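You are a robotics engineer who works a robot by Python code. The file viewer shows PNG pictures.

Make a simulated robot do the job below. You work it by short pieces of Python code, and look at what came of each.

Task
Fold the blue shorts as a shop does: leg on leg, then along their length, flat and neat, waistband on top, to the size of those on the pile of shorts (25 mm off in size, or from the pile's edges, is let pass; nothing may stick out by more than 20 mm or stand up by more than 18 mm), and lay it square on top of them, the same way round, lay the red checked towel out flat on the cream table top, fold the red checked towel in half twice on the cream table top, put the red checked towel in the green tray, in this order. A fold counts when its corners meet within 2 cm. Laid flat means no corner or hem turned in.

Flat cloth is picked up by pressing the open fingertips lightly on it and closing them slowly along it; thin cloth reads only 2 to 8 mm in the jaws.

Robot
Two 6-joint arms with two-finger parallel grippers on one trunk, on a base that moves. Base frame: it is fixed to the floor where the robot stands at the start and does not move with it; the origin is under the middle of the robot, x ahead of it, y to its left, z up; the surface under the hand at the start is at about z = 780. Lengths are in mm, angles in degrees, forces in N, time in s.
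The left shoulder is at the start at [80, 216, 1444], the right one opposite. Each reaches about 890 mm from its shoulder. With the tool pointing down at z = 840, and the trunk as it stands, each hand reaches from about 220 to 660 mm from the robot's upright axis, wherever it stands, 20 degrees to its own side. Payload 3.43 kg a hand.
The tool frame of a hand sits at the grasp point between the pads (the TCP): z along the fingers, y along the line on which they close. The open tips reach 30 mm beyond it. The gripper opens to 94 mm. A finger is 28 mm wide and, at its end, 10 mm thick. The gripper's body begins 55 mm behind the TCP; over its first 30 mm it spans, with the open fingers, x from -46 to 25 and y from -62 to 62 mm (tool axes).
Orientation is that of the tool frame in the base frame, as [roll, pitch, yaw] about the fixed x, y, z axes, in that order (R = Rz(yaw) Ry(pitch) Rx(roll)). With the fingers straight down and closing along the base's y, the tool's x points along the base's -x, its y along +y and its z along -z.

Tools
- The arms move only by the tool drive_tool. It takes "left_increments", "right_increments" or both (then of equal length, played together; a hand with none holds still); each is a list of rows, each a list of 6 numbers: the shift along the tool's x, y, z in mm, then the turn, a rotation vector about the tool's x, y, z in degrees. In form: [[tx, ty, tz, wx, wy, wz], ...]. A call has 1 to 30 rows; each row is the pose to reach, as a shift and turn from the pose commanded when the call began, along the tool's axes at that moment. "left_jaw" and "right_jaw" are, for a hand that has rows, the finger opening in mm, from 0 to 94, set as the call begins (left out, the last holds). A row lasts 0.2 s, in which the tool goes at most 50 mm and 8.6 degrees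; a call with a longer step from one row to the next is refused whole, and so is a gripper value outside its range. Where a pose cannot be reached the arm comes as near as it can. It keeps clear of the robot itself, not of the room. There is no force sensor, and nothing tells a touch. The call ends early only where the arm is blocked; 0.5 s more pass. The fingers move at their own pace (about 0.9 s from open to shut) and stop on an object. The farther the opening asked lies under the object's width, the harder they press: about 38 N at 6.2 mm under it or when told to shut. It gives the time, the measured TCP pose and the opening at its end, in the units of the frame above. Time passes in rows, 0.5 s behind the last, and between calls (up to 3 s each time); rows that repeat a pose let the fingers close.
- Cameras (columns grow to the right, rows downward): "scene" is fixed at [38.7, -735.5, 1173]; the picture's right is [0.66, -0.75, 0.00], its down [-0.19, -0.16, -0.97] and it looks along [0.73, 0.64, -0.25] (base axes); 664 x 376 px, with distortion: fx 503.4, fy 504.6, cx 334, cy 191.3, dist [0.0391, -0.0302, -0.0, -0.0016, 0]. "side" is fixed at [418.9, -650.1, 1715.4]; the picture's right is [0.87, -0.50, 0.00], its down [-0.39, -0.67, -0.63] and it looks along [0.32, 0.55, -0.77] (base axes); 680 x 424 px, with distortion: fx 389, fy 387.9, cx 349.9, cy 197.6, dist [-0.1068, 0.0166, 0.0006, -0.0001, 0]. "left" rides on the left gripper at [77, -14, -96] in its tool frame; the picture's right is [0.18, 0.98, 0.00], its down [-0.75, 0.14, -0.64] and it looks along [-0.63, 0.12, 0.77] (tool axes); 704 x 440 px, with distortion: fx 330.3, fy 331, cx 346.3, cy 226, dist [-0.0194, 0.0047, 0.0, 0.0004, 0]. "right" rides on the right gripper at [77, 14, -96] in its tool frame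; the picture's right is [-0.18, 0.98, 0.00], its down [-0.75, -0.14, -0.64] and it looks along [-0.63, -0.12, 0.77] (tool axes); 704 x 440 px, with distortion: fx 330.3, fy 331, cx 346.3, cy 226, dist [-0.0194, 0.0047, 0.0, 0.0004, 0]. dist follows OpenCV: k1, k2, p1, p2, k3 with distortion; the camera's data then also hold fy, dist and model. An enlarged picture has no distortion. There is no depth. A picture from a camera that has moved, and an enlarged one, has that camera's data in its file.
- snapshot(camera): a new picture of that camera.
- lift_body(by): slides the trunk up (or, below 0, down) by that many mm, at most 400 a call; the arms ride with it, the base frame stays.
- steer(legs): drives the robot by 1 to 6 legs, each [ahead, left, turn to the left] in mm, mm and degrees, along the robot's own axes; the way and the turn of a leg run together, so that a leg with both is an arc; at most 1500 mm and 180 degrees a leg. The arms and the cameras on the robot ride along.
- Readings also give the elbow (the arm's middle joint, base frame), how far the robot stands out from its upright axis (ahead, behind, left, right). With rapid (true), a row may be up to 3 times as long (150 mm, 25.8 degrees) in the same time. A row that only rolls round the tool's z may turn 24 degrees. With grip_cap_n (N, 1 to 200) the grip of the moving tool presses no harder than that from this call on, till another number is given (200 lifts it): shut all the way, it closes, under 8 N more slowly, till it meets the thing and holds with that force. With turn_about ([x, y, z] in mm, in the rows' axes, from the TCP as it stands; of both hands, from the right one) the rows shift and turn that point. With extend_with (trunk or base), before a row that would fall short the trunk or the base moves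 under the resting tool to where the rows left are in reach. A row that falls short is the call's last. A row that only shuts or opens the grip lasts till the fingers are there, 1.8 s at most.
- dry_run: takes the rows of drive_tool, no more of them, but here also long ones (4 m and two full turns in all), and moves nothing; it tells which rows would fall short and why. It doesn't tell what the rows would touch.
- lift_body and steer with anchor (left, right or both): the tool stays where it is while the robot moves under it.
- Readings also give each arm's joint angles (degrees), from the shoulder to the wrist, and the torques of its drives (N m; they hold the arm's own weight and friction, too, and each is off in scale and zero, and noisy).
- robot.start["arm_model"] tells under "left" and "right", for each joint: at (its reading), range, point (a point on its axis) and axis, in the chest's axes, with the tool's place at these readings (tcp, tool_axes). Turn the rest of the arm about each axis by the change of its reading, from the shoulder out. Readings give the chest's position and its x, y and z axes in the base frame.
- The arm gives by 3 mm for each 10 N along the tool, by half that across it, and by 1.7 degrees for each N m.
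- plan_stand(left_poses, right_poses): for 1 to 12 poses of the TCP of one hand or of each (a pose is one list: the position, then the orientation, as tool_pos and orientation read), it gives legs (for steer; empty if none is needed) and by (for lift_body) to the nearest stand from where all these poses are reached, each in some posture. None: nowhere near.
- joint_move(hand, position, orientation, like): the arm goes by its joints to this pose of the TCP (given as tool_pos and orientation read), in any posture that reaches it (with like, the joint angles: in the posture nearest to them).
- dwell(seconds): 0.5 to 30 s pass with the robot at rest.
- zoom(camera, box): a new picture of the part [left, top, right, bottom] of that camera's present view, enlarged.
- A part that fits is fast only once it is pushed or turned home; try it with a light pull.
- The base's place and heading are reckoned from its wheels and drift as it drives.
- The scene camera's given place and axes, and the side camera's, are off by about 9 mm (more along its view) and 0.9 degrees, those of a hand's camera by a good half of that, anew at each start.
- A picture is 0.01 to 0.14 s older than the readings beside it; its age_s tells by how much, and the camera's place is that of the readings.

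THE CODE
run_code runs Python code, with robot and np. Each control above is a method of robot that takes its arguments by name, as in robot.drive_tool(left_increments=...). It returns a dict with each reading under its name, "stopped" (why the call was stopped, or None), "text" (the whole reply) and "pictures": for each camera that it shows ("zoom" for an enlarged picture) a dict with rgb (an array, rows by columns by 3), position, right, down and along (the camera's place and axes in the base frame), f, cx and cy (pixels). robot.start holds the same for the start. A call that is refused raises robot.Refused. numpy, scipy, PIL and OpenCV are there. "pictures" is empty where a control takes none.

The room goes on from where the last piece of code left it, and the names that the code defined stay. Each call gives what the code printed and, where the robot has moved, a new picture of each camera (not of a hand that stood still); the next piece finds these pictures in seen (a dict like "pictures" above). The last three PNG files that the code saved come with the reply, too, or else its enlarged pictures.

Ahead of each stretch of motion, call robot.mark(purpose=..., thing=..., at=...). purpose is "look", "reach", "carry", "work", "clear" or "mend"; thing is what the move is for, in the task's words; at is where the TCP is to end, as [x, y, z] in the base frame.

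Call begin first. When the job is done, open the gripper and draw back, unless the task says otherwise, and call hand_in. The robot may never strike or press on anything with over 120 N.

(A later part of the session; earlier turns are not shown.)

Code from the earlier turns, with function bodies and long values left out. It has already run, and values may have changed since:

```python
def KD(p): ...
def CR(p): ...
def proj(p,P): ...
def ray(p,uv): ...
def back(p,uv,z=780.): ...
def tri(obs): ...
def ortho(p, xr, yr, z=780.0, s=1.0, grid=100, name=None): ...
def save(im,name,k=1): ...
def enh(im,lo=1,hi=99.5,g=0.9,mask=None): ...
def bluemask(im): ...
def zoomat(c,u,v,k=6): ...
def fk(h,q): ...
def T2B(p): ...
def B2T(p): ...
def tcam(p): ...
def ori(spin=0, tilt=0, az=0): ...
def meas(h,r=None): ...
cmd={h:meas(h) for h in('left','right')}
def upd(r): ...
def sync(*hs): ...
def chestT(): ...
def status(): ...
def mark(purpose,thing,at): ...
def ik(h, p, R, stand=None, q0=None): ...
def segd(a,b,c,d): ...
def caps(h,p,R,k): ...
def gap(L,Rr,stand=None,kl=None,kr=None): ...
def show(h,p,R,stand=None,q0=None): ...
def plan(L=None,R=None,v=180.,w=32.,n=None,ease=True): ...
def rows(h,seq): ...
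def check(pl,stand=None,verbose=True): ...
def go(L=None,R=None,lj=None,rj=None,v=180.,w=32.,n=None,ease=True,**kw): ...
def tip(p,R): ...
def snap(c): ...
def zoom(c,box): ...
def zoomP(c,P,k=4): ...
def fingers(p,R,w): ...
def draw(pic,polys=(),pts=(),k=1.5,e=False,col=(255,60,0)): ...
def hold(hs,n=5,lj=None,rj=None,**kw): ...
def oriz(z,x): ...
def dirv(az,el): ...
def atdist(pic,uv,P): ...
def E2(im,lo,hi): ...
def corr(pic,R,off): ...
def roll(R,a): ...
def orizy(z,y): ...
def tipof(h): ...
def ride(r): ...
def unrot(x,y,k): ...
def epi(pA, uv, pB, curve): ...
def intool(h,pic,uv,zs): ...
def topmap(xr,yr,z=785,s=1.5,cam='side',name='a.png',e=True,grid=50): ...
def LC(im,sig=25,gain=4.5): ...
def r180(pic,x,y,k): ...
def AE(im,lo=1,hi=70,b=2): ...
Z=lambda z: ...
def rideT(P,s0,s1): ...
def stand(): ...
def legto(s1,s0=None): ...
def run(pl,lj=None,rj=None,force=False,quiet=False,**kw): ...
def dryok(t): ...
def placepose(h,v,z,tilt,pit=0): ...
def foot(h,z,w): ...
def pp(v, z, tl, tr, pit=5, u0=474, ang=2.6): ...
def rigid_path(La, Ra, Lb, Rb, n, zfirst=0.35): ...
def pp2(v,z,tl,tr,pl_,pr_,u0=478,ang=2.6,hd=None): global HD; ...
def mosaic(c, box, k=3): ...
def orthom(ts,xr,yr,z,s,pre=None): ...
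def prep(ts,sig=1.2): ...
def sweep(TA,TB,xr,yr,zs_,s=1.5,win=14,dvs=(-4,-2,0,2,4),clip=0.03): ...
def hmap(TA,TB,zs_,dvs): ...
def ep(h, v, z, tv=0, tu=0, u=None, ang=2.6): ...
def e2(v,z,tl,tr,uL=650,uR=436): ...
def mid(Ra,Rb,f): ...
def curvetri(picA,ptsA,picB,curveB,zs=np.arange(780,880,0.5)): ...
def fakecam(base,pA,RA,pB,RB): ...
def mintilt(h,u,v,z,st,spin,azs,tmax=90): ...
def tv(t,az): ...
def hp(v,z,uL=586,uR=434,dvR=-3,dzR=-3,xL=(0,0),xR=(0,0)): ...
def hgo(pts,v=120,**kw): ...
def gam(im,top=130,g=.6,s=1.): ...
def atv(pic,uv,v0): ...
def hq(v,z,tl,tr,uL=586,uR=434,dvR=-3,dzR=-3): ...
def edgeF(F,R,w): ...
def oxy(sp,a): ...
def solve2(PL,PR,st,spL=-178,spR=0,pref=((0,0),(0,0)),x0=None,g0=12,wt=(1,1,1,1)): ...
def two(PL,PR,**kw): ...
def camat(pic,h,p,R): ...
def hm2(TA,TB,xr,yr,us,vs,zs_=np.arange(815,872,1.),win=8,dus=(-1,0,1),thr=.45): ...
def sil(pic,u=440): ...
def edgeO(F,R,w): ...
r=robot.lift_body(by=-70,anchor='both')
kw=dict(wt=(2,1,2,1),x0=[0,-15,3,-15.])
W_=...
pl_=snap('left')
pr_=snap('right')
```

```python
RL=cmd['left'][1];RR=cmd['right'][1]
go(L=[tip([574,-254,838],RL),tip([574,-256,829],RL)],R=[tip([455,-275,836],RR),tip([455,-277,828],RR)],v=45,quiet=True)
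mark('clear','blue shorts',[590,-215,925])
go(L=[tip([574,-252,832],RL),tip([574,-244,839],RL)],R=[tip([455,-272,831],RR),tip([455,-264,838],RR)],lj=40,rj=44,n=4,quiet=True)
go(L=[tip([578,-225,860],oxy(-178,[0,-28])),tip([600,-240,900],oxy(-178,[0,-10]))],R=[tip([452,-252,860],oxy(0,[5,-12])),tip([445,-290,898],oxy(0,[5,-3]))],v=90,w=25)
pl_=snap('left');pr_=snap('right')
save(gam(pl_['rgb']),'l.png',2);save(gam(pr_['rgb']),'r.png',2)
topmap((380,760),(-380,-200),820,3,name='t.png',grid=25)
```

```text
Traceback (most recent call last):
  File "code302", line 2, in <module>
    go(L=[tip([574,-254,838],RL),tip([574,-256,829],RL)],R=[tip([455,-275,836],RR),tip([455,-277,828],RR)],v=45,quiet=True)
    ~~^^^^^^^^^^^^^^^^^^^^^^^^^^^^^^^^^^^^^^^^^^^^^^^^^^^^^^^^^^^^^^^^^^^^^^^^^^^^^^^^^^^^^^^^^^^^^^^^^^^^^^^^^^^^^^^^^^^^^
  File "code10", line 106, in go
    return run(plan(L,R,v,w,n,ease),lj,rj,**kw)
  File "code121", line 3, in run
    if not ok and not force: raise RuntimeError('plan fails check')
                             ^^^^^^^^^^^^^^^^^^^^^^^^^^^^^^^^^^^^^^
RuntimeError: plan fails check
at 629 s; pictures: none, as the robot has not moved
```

```python
mark('work','blue shorts',[574,-240,855])
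ride(robot.lift_body(by=-19));sync();print(tipof('left'),tipof('right'))
RL=cmd['left'][1];RR=cmd['right'][1]
mark('clear','blue shorts',[600,-240,930])
go(L=[tip([574,-254,834],RL),tip([574,-246,841],RL)],R=[tip([455,-276,831],RR),tip([455,-267,839],RR)],lj=40,rj=44,n=4)
go(L=[tip([578,-227,862],oxy(-178,[0,-28])),tip([600,-240,900],oxy(-178,[0,-10]))],R=[tip([452,-255,862],oxy(0,[5,-12])),tip([445,-290,898],oxy(0,[5,-3]))],v=90,w=25)
pl_=snap('left');pr_=snap('right')
save(gam(pl_['rgb']),'l.png',2);save(gam(pr_['rgb']),'r.png',2)
topmap((380,760),(-380,-200),820,3,name='t.png',grid=25)
```

```text
[ 573.  -256.5  830.7] [ 453.5 -280.1  827.8]
left rows 4 margin 13 (j7 row 3) Dmax 581 elbow zmin 1065 dq 1 q end [  21.   13.    0.   79.   31.  -80. -159.]
right rows 4 margin 34 (j4 row 0) Dmax 669 elbow zmin 1156 dq 1 q end [-51.  40.   0.  39. -21. -79.  13.]
arm gap 13 row 3
left [ 573.9 -230.5  866.9] err [-0.3 -0.9  0.8] ang 1.1 w 40.6 q [20.5, 12.6, 0.0, 79.6, 30.7, -79.7, -158.2]
right [ 452.4 -256.1  865.1] err [-0.6  0.8 -2.1] ang 0.0 w 44.1 q [-51.5, 40.2, 0.0, 38.8, -20.7, -78.9, 13.5]
chest [ -34.2  -63.6 1409.3] hdg -42.2 t 630.7 stopped None
left rows 7 margin 14 (j7 row 0) Dmax 566 elbow zmin 1064 dq 4 q end [  13.   23.    0.   81.    9.  -99. -147.]
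right rows 7 margin 22 (j6 row 6) Dmax 657 elbow zmin 1123 dq 8 q end [-42.  32.   0.  66.  -3. -93.  -0.]
arm gap 20 row 0
left [ 601.5 -235.5  930.3] err [ 1.5 -0.7  0.8] ang 0.8 w 40.6 q [12.7, 23.0, 0.0, 81.5, 8.4, -98.8, -146.6]
right [ 441.6 -287.4  926.8] err [-0.8  1.  -1. ] ang 0.8 w 44.1 q [-42.5, 32.4, 0.0, 65.8, -3.5, -93.2, -0.3]
chest [ -34.2  -63.2 1409.3] hdg -42.2 t 632.7 stopped None
at 633 s; pictures: scene, right, left, side, l.png, r.png, t.png
```

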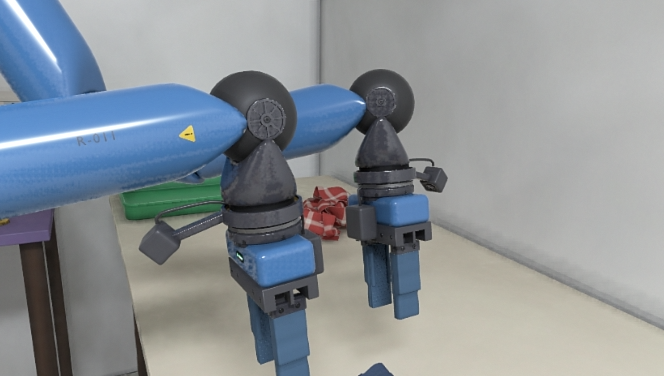

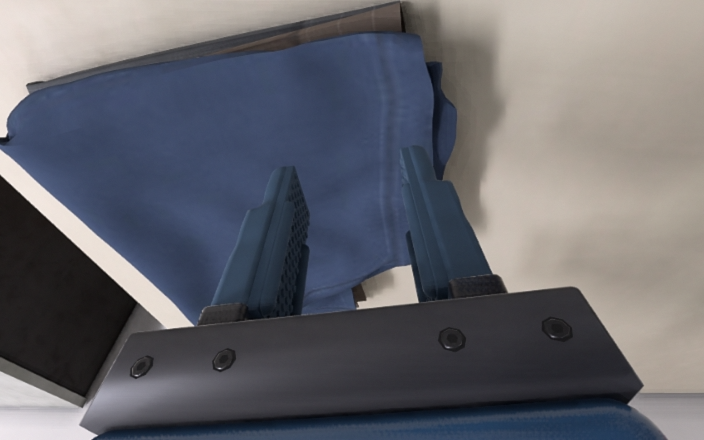

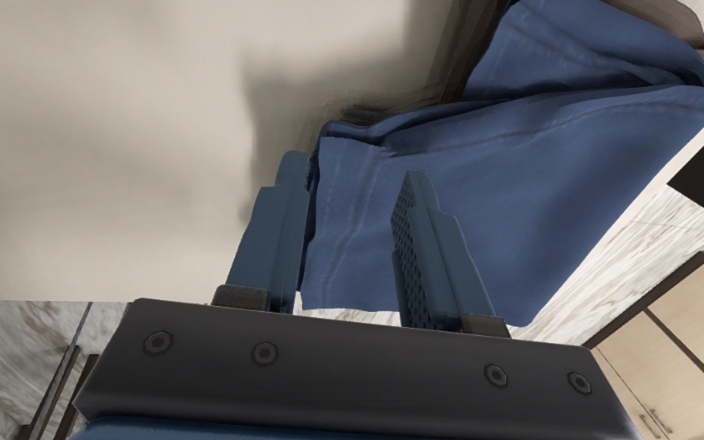

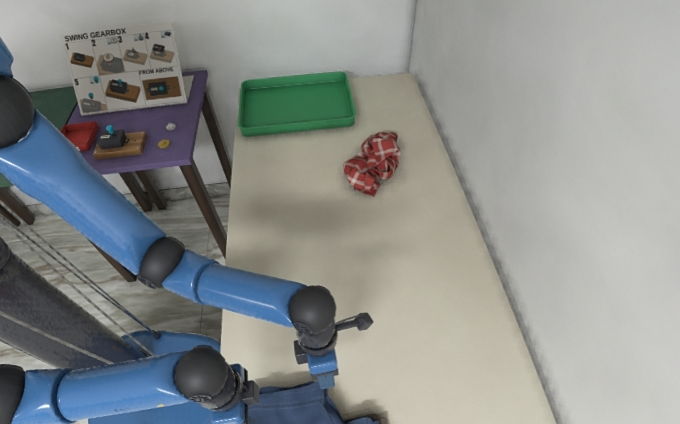

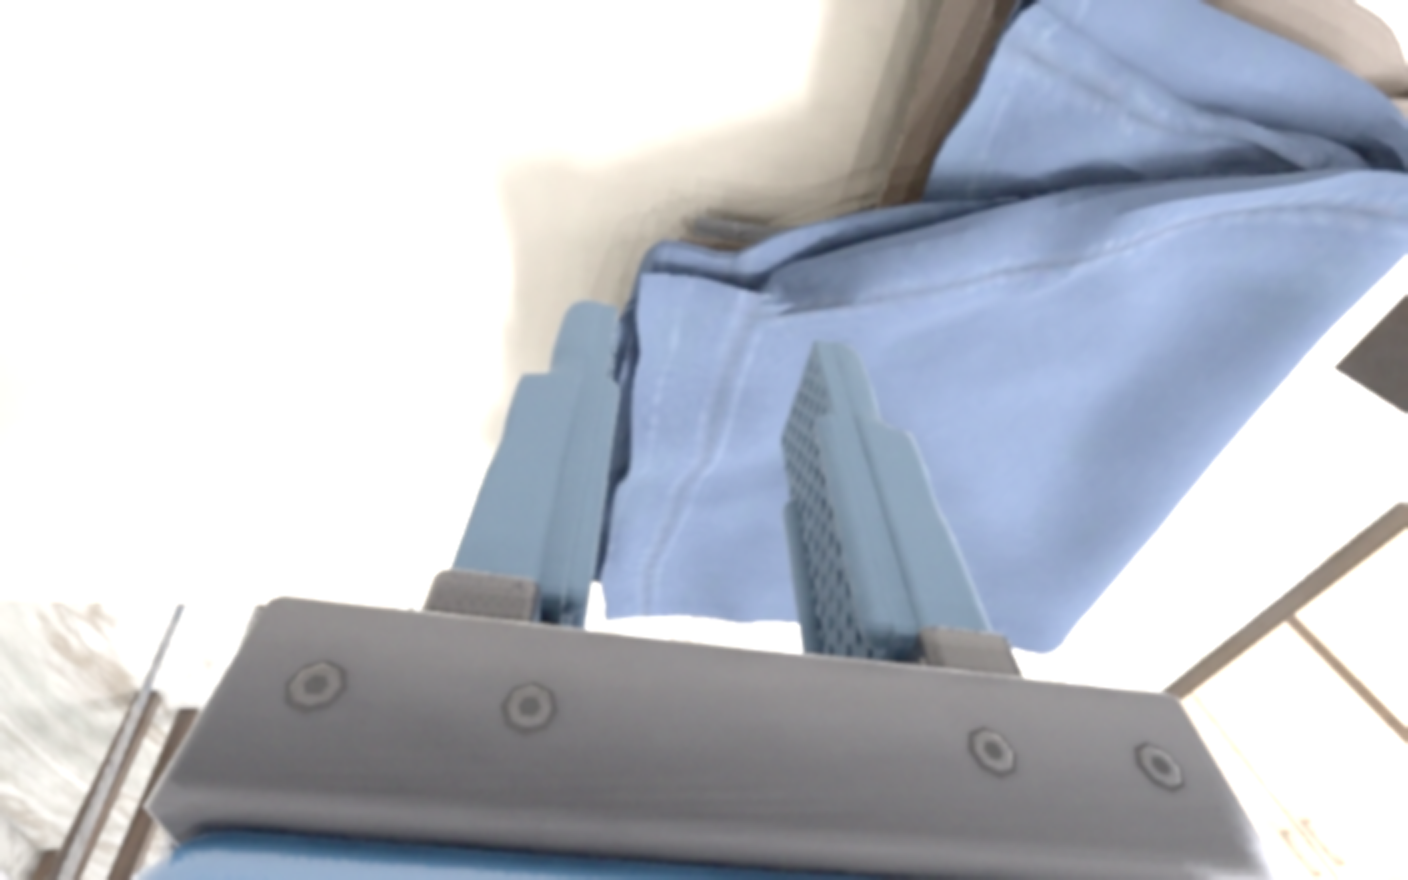

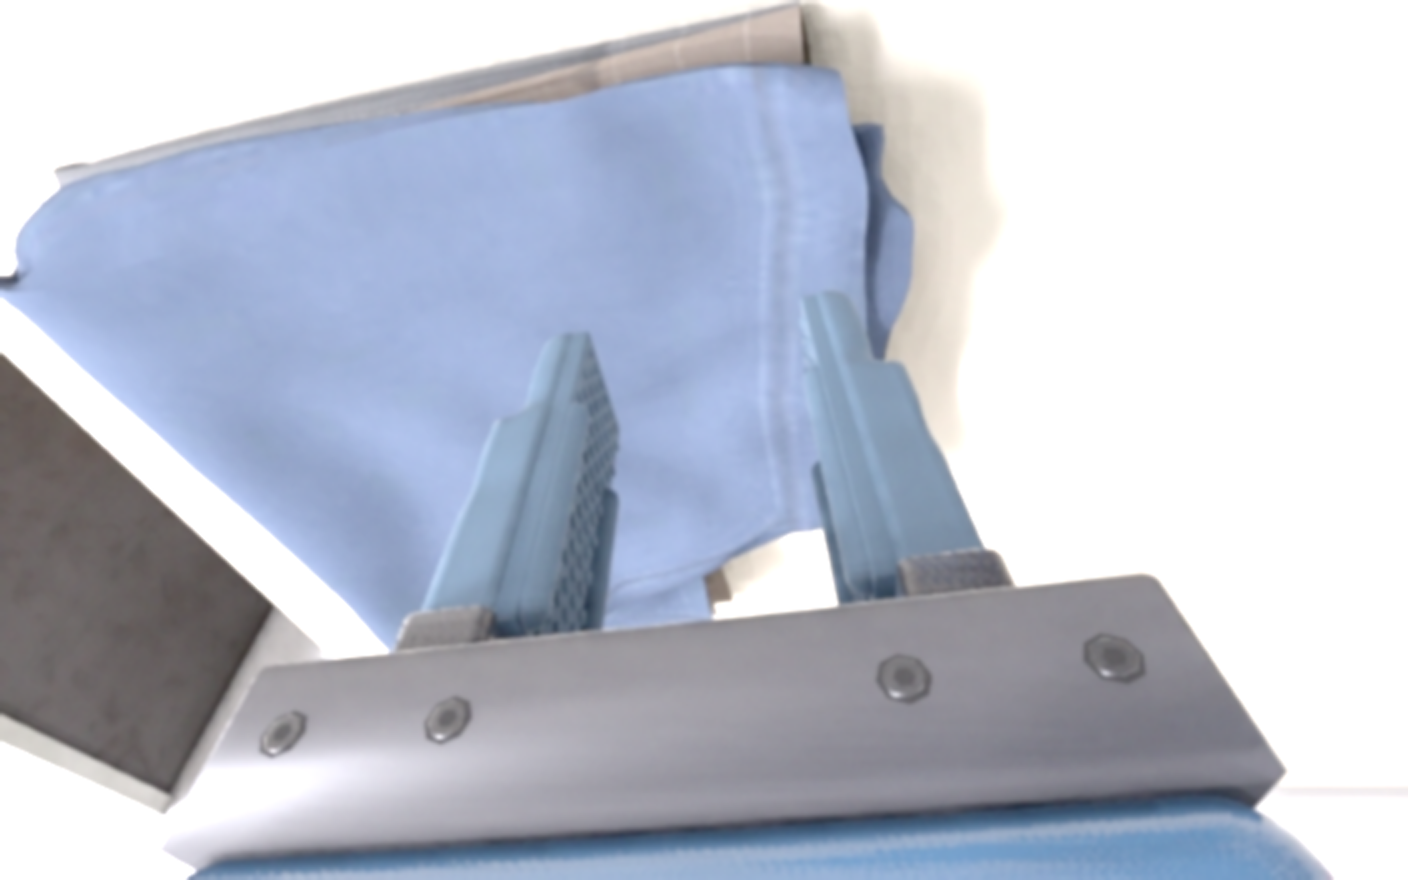

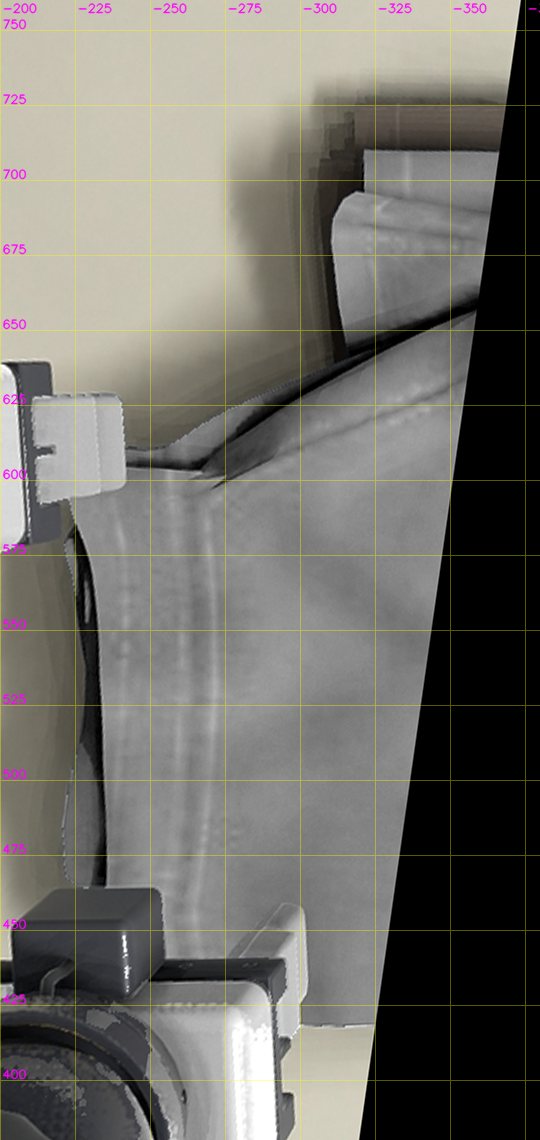

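```python
status()
p=snap('side'); pl=snap('left'); pr=snap('right')
save(p['rgb'],'side.png',1.5); save(pl['rgb'],'l.png',1.3); save(pr['rgb'],'r.png',1.3)
import inspect
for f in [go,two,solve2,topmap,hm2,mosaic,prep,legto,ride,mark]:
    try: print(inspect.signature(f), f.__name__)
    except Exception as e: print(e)
```

```text
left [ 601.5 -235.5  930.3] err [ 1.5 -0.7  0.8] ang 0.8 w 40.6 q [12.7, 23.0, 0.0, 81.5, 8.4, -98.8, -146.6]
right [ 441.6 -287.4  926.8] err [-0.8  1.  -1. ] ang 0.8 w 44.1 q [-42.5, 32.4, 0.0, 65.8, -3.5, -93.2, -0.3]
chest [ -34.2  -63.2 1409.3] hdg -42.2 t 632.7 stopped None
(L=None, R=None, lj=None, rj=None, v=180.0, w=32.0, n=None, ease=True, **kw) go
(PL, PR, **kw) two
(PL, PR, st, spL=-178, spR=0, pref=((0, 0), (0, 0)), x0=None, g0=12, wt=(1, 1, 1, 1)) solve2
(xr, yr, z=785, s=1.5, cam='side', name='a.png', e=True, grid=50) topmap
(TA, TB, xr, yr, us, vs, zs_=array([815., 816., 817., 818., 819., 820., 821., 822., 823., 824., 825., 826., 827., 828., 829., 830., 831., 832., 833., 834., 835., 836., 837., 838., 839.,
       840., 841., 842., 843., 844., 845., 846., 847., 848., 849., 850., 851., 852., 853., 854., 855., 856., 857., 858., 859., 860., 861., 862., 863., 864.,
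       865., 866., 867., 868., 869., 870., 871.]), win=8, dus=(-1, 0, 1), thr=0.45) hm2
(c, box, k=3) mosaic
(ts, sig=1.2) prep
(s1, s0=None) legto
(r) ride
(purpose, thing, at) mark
at 633 s; pictures: side.png, l.png, r.png
```

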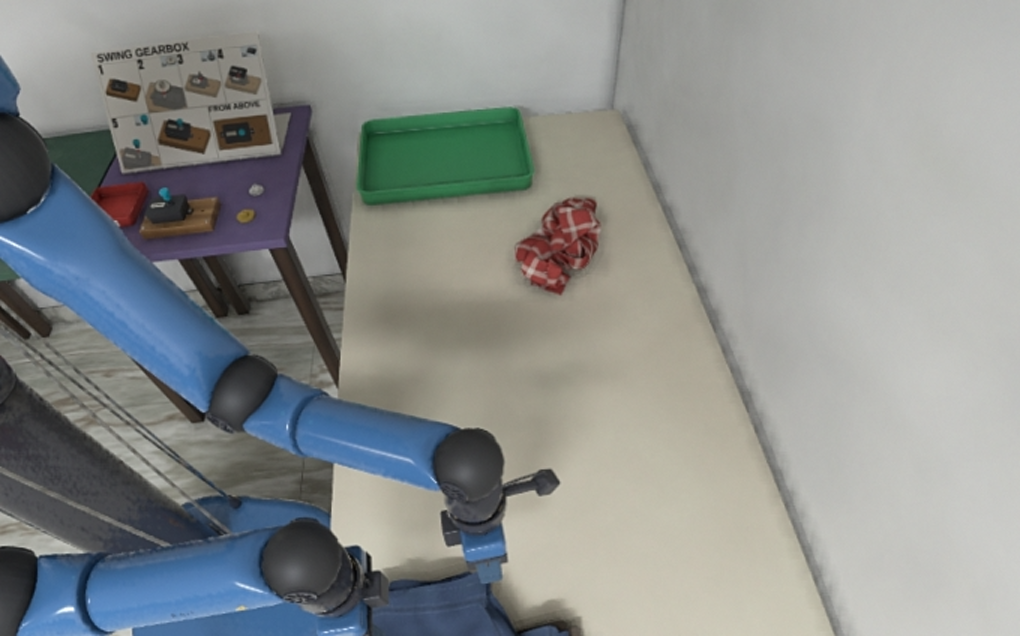

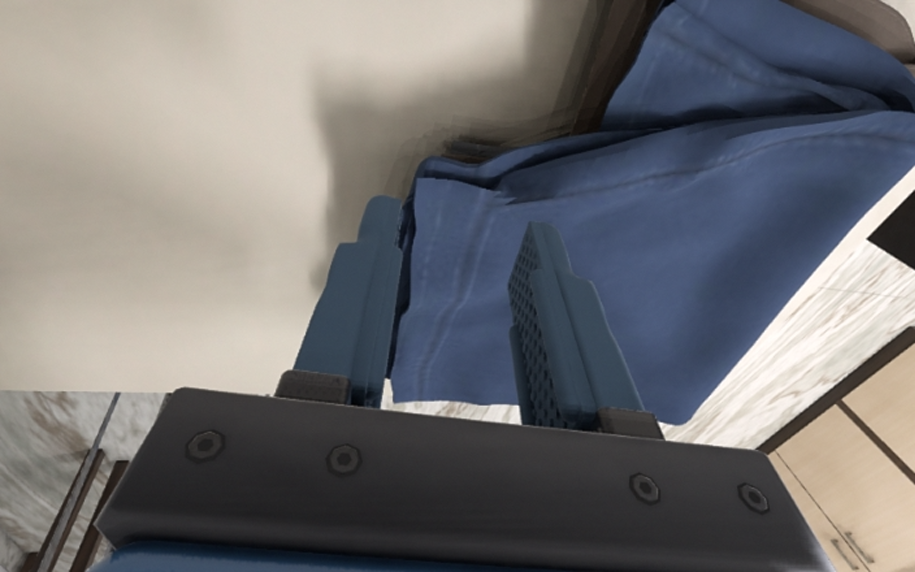

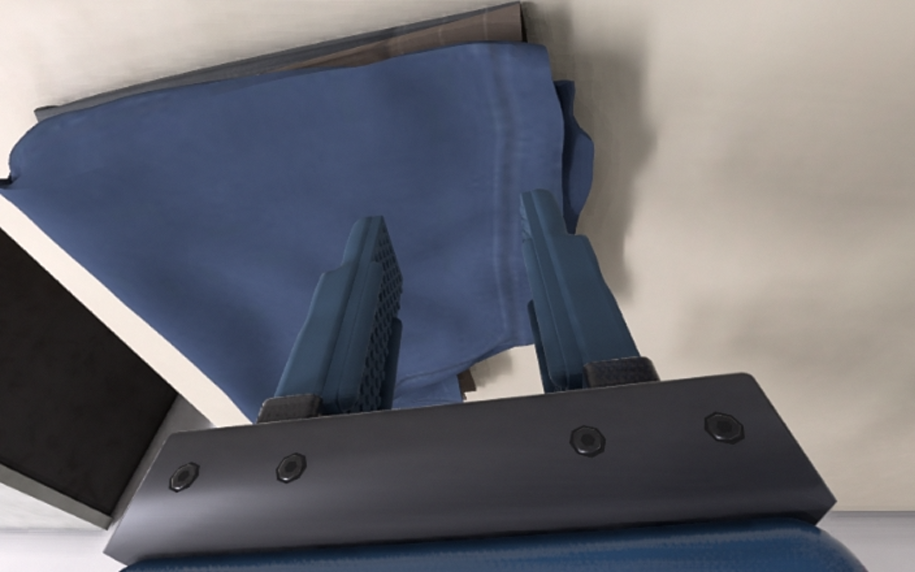

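```python
import inspect
print(stand())
```

```text
(np.float64(-34.20900356455125), np.float64(-63.21822581440039), np.float64(1409.3), np.float64(-42.24721883936713))
at 633 s; pictures: none, as the robot has not moved
```

```python
st=(122,-222,1475,-35)
mark('look','blue shorts',[618,-470,930])
ride(robot.lift_body(by=66)); sync()
leg=legto(st); print(leg)
ride(robot.steer(legs=[leg])); sync(); status()
print(tipof('left'),tipof('right'))
pl=snap('left'); pr=snap('right')
save(pl['rgb'],'l.png',1.3); save(pr['rgb'],'r.png',1.3)
```

```text
[219.7, -24.6, 7.2]
left [ 772.2 -313.   995.4] err [0. 0. 0.] ang 0.0 w 40.6 q [12.7, 22.9, 0.0, 81.9, 8.5, -99.1, -146.5]
right [ 622.4 -383.3  991.4] err [0. 0. 0.] ang 0.0 w 44.1 q [-42.3, 32.1, 0.0, 66.5, -3.1, -93.4, -0.4]
chest [ 122.3 -219.4 1472.3] hdg -35.2 t 637.3 stopped None
[ 773.1 -318.2  965.9] [ 625.4 -384.6  961.6]
at 637 s; pictures: scene, right, left, side, l.png, r.png
```

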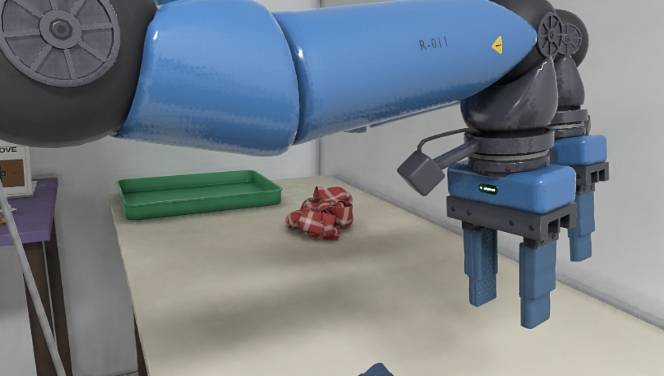

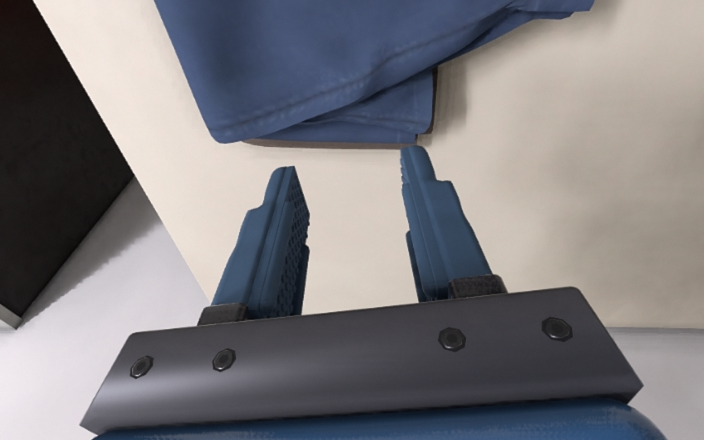

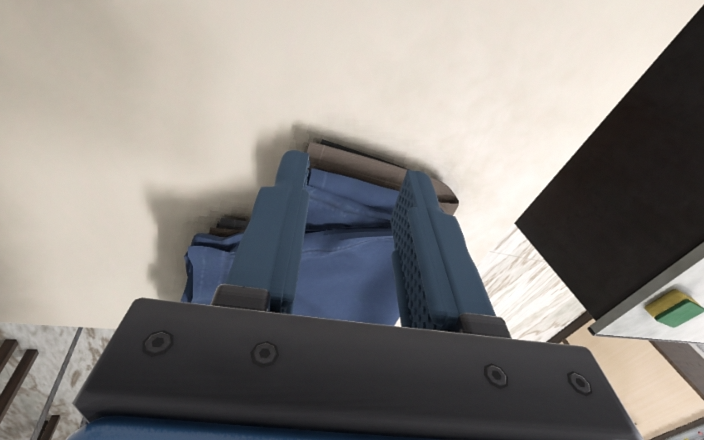

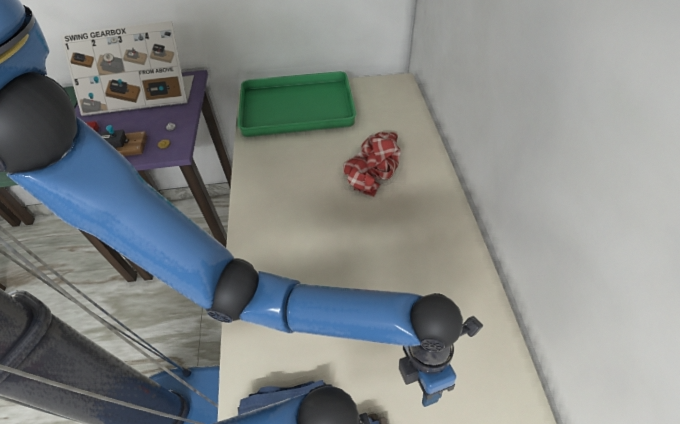

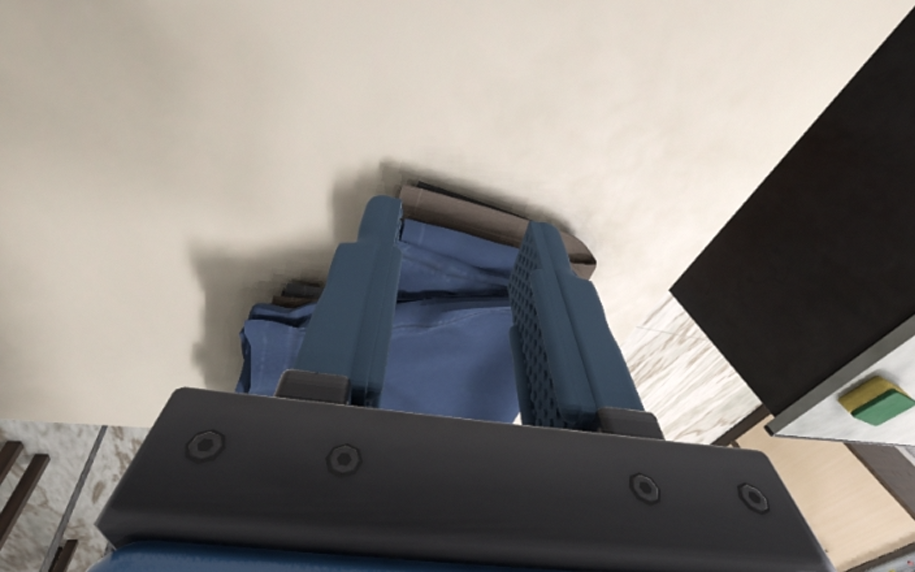

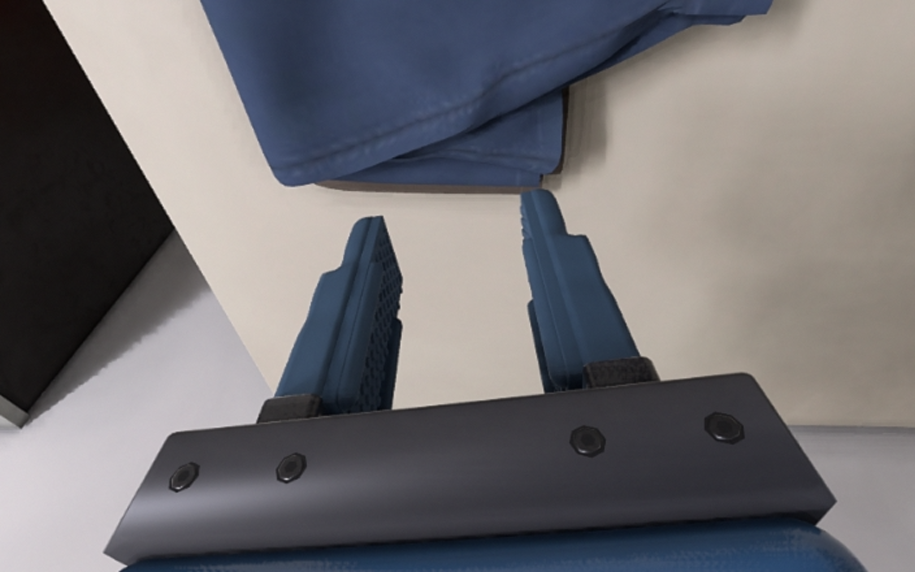

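```python
ps=snap('scene')
for z in (820,830,840,850,860,870): print(z,np.round(back(ps,(380,363),z)),np.round(back(ps,(359,375),z)),np.round(back(ps,(393,375),z)))
zz=zoom('scene',[320,320,440,376]); save(enh(zz['rgb']),'a.png')
TA=prep(mosaic('right',[140,0,620,170],k=4))
ortho(snap('right'),(480,740),(-600,-180),z=825,s=2.2,grid=50,name='b.png')
z2=zoom('left',[160,110,480,310]); save(enh(z2['rgb']),'c.png',1.3)
```

```text
820 [ 605. -208.  820.] [ 570. -217.  820.] [ 606. -235.  820.]
830 [ 597. -221.  830.] [ 563. -230.  830.] [ 597. -247.  830.]
840 [ 588. -234.  840.] [ 556. -243.  840.] [ 589. -259.  840.]
850 [ 580. -247.  850.] [ 548. -255.  850.] [ 581. -272.  850.]
860 [ 572. -260.  860.] [ 541. -268.  860.] [ 572. -284.  860.]
870 [ 563. -273.  870.] [ 534. -281.  870.] [ 564. -296.  870.]
at 637 s; pictures: a.png, b.png, c.png
```

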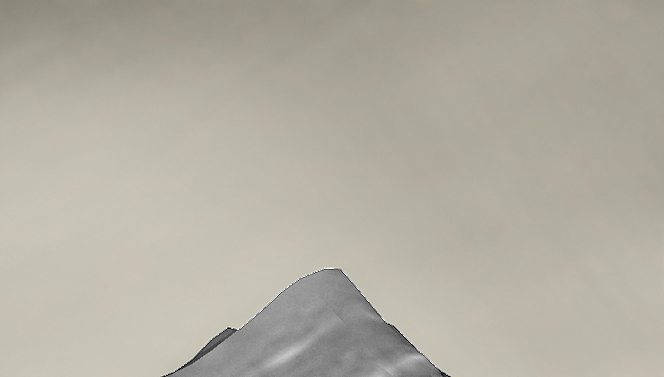

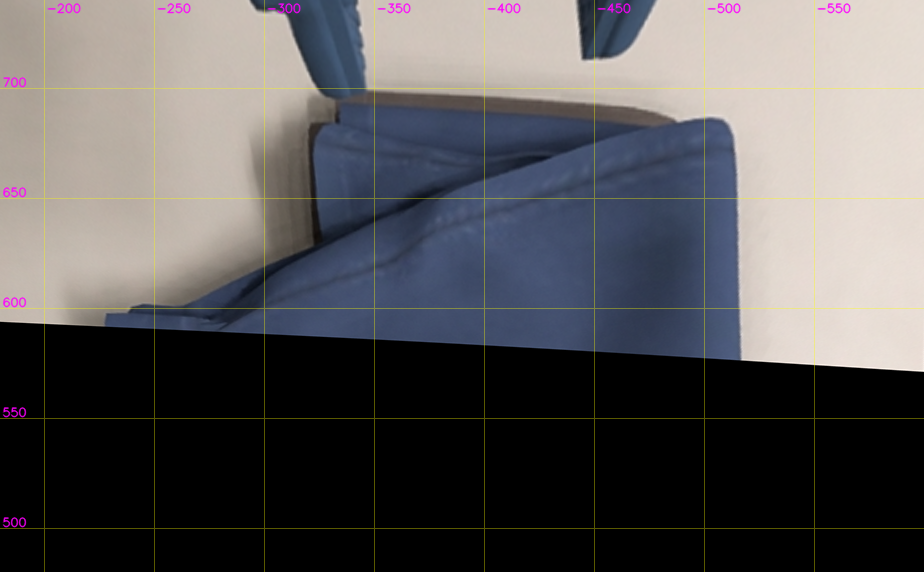

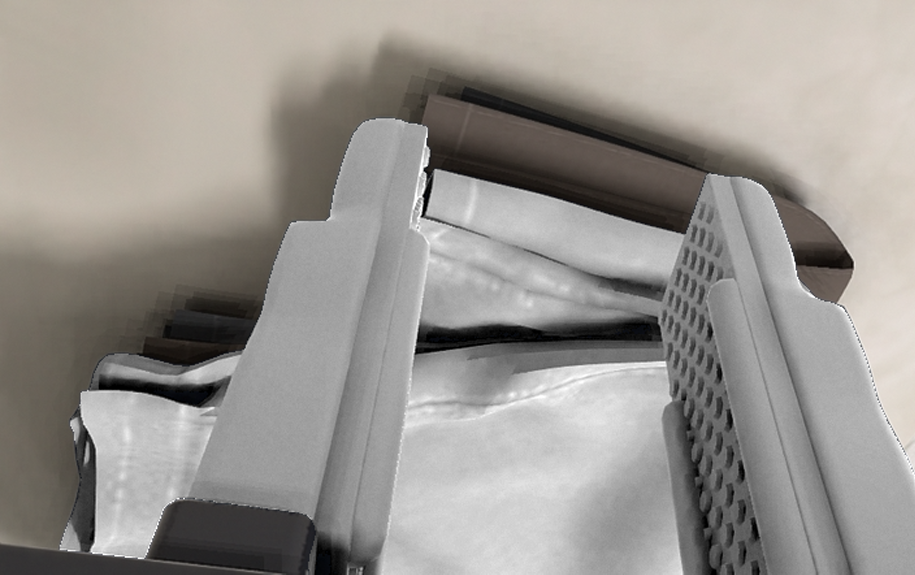

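```python
RL,RR=two([618,-470,915],[425,-490,915])
mark('look','blue shorts',RR[0])
go(L=[RL],R=[RR])
pl=snap('left'); pr=snap('right')
print(pl['position'],pr['position'])
save(pl['rgb'],'l.png',1.3); save(pr['rgb'],'r.png',1.3)
```

```text
[618, -470, 915] [425, -490, 915] [ 0. -0. -0. -0.] 0.0 59
left rows 8 margin 16 (j6 row 0) Dmax 585 elbow zmin 1144 dq 4 q end [ -16.   22.    0.   75.   -0.  -97. -127.]
right rows 8 margin 11 (j6 row 7) Dmax 598 elbow zmin 1111 dq 7 q end [ -28.    2.    0.  102.   -0. -104.   -8.]
arm gap 49 row 1
left [ 618.  -468.4  945.9] err [0.  1.6 0.9] ang 0.3 w 40.6 q [-16.0, 21.6, 0.0, 75.4, -0.4, -96.9, -126.8]
right [ 424.6 -488.   945.6] err [-0.4  2.   0.6] ang 0.3 w 44.1 q [-27.8, 1.8, 0.0, 101.9, -0.3, -103.9, -7.7]
chest [ 121.5 -220.2 1470.8] hdg -35.2 t 639.3 stopped None
[ 692.9 -452.8 1043.2] [ 348.2 -476.8 1043.3]
at 639 s; pictures: scene, right, left, side, l.png, r.png
```

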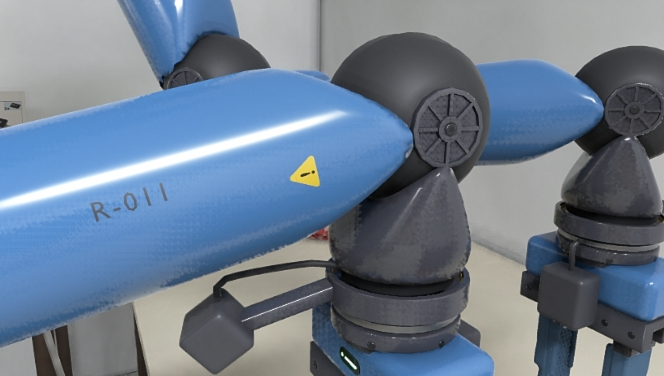

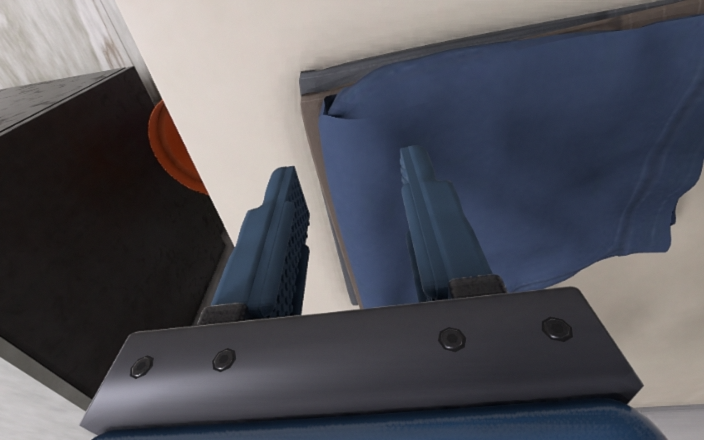

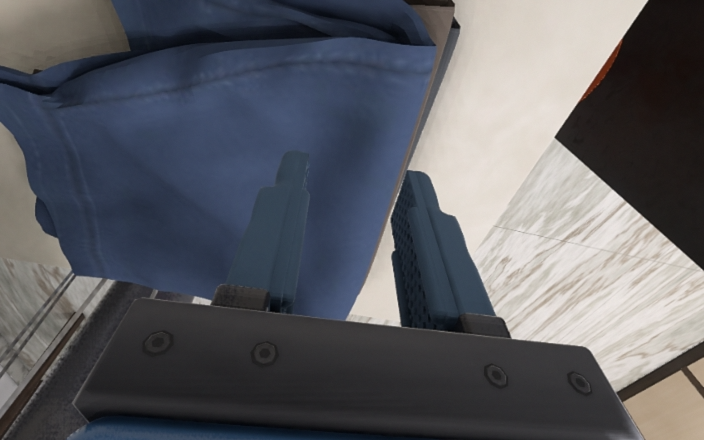

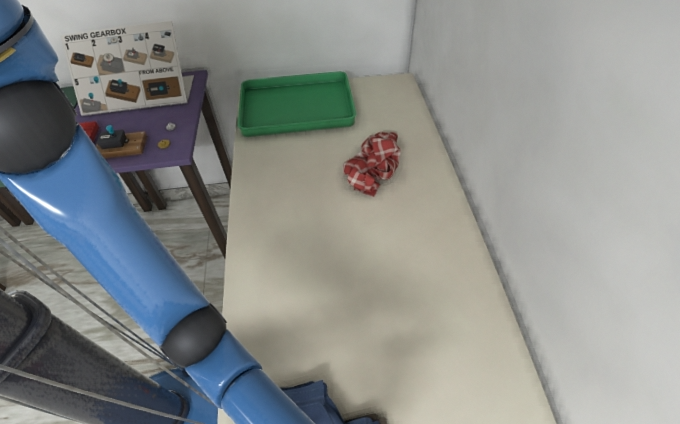

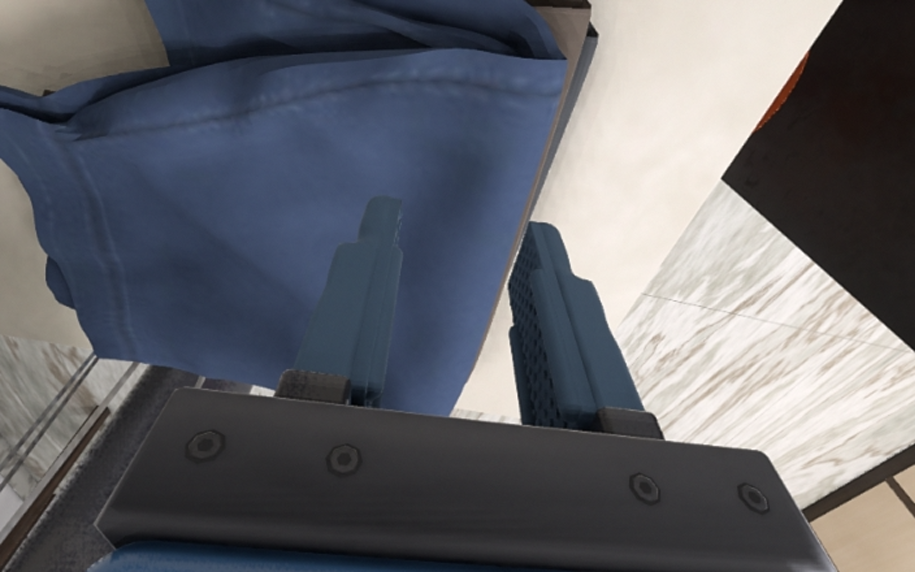

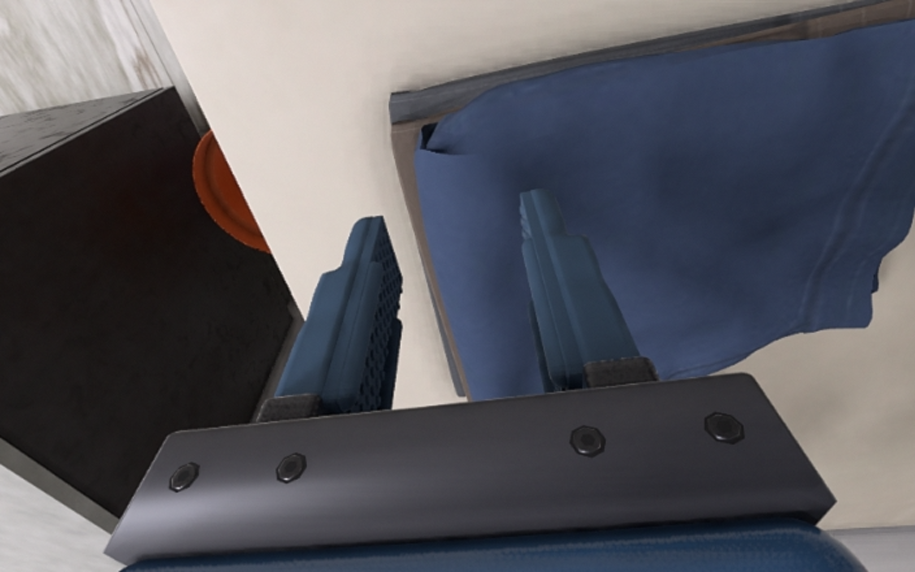

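```python
PL0=snap('left');PR0=snap('right')
a=ortho(PR0,(380,740),(-570,-180),z=822,s=2,grid=50)
b=ortho(PL0,(380,740),(-570,-180),z=822,s=2,grid=50)
save(np.hstack([gam(a) if False else a,b]),'a.png')
a=ortho(PR0,(380,740),(-570,-180),z=811,s=2,grid=50)
b=ortho(PL0,(380,740),(-570,-180),z=811,s=2,grid=50)
save(np.hstack([a,b]),'b.png')
TB0=prep(mosaic('right',[290,0,704,320],k=4)); TL0=prep(mosaic('left',[0,0,450,330],k=4))
z2=zoom('right',[280,40,456,150]); save(gam(z2['rgb']),'c.png',1.3)
```

```text
at 639 s; pictures: a.png, b.png, c.png
```

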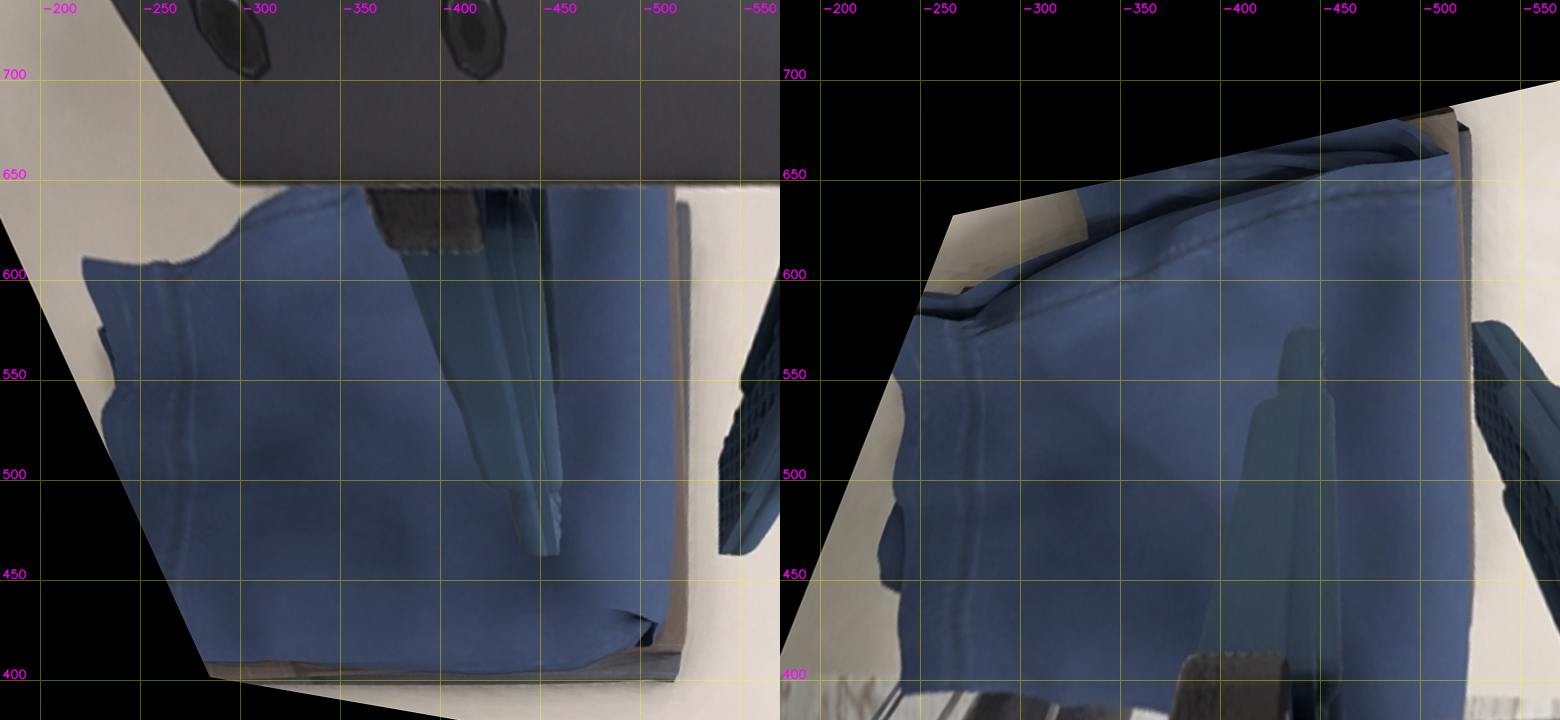

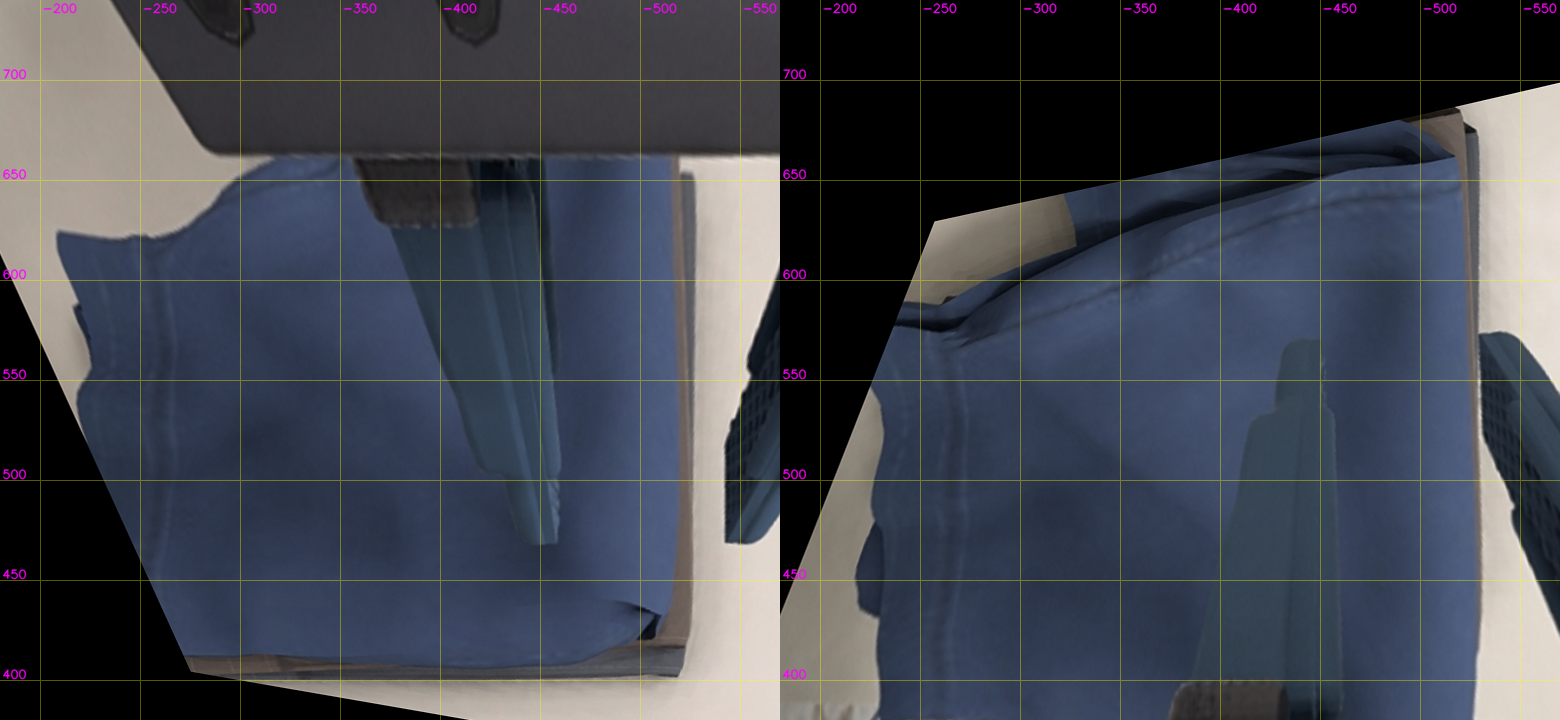

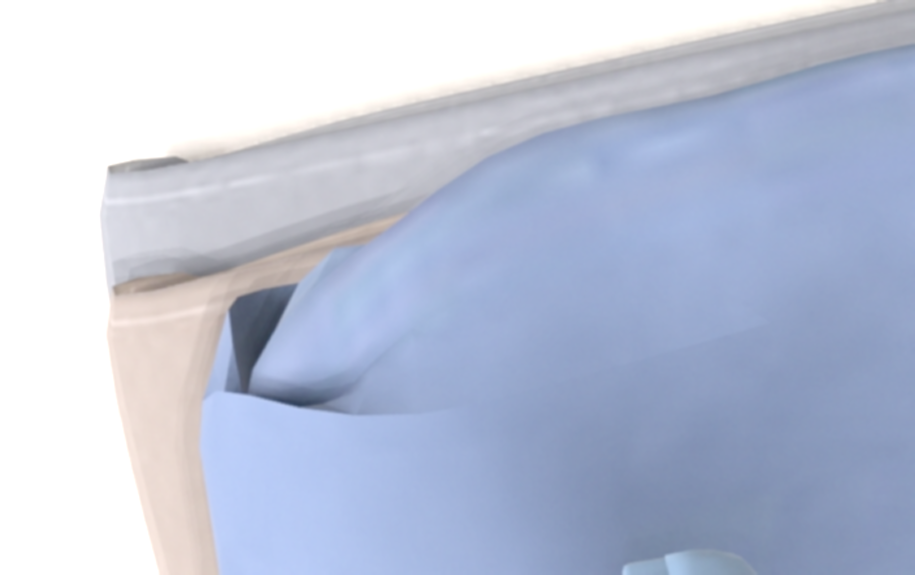

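```python
RL,RR=two([630,-405,915],[435,-552,915])
mark('reach','blue shorts',RR[0])
go(L=[RL],R=[RR],lj=44,quiet=True)
PL1=snap('left');PR1=snap('right')
save(PL1['rgb'],'l.png',1.3); save(PR1['rgb'],'r.png',1.3)
TB1=prep(mosaic('right',[340,0,704,320],k=4)); TL1=prep(mosaic('left',[40,0,520,330],k=4))
xr,yr=(395,700),(-540,-215)
hm2(TB0,TB1,xr,yr,[415,425,440,460,480,500,520,550,580,610,630],list(range(-260,-521,-20)))
hm2(TL0,TL1,xr,yr,[425,440,460,480,500,520,550,580,600,615,630,645,660],list(range(-260,-521,-20)))
```

```text
[630, -405, 915] [435, -552, 915] [ 0. -0. -0. -0.] 0.0 121
[0.088, 0.109, 0.144]
       -260    -280    -300    -320    -340    -360    -380    -400    -420    -440    -460    -480    -500    -520
415       .       .       .       .       . 816(80) 849(51) 852(57) 854(49) 859(52)       . 861(71) 861(73)       .
425       .       .       .       .       . 846(56) 848(58) 850(54) 854(48) 860(50) 864(56) 863(75) 861(83)       .
440       .       .       .       .       . 848(49) 850(64)       .       . 857(47)       .       . 863(58)       .
460       .       .       .       .       .       .       .       . 850(45) 852(54) 848(61)       .       .       .
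480       .       .       .       .       . 843(46)       . 845(57)       .       . 816(51) 860(54)       .       .
500       .       .       . 842(48)       .       .       .       . 859(46)       . 827(47)       .       .       .
520       .       .       .       .       .       . 848(47)       .       .       . 815(49)       .       .       .
550       .       . 844(49)       . 844(46) 848(55)       .       .       .       . 815(48)       .       .       .
580       .       . 848(57) 856(72) 863(63)       .       .       .       . 864(45)       .       .       .       .
610       .       .       .       .       .       .       .       .       .       .       .       .       .       .
630       .       .       .       .       .       .       .       .       .       .       .       .       .       .
[0.263, 0.281, 0.259]
       -260    -280    -300    -320    -340    -360    -380    -400    -420    -440    -460    -480    -500    -520
425 829(85) 825(85) 826(77)       .       .       .       .       .       .       .       .       . 817(49)       .
440 829(81) 824(89) 826(78) 827(57)       .       .       .       .       .       .       .       . 826(59)       .
460 829(62) 824(92) 824(65) 830(55)       .       .       .       .       .       .       .       .       .       .
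480 826(65) 825(92) 826(76) 826(61)       .       .       . 835(59)       .       .       . 847(54)       .       .
500 829(59) 826(84) 826(53) 823(65)       .       .       . 833(62)       .       .       . 822(50)       .       .
520 830(86) 828(96) 829(79) 815(56) 823(60)       .       . 848(67)       .       .       .       .       .       .
550 826(79) 827(89) 828(82) 829(78) 832(74)       .       . 834(75) 836(50)       . 831(73)       .       .       .
580 833(97) 836(76) 833(77) 839(82) 836(72) 834(78)       . 832(85) 832(75)       .       .       . 848(71)       .
600       . 848(89) 825(66) 840(78) 841(93) 840(87) 841(58) 833(81) 836(85) 832(83) 832(65) 815(47)       .       .
615       .       .       . 831(58) 830(75) 841(84) 844(81) 841(73) 838(88) 834(86) 836(67) 843(69)       .       .
630       .       .       .       .       . 837(76) 844(54) 846(78) 839(74) 838(81) 842(81) 845(72)       .       .
645       .       .       .       . 823(93) 826(69) 829(47) 827(78) 844(56)       . 845(89) 851(87) 848(67)       .
660       .       .       .       .       .       .       .       .       . 816(90) 818(70) 852(75) 853(85)       .
at 641 s; pictures: scene, right, left, side, l.png, r.png
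```

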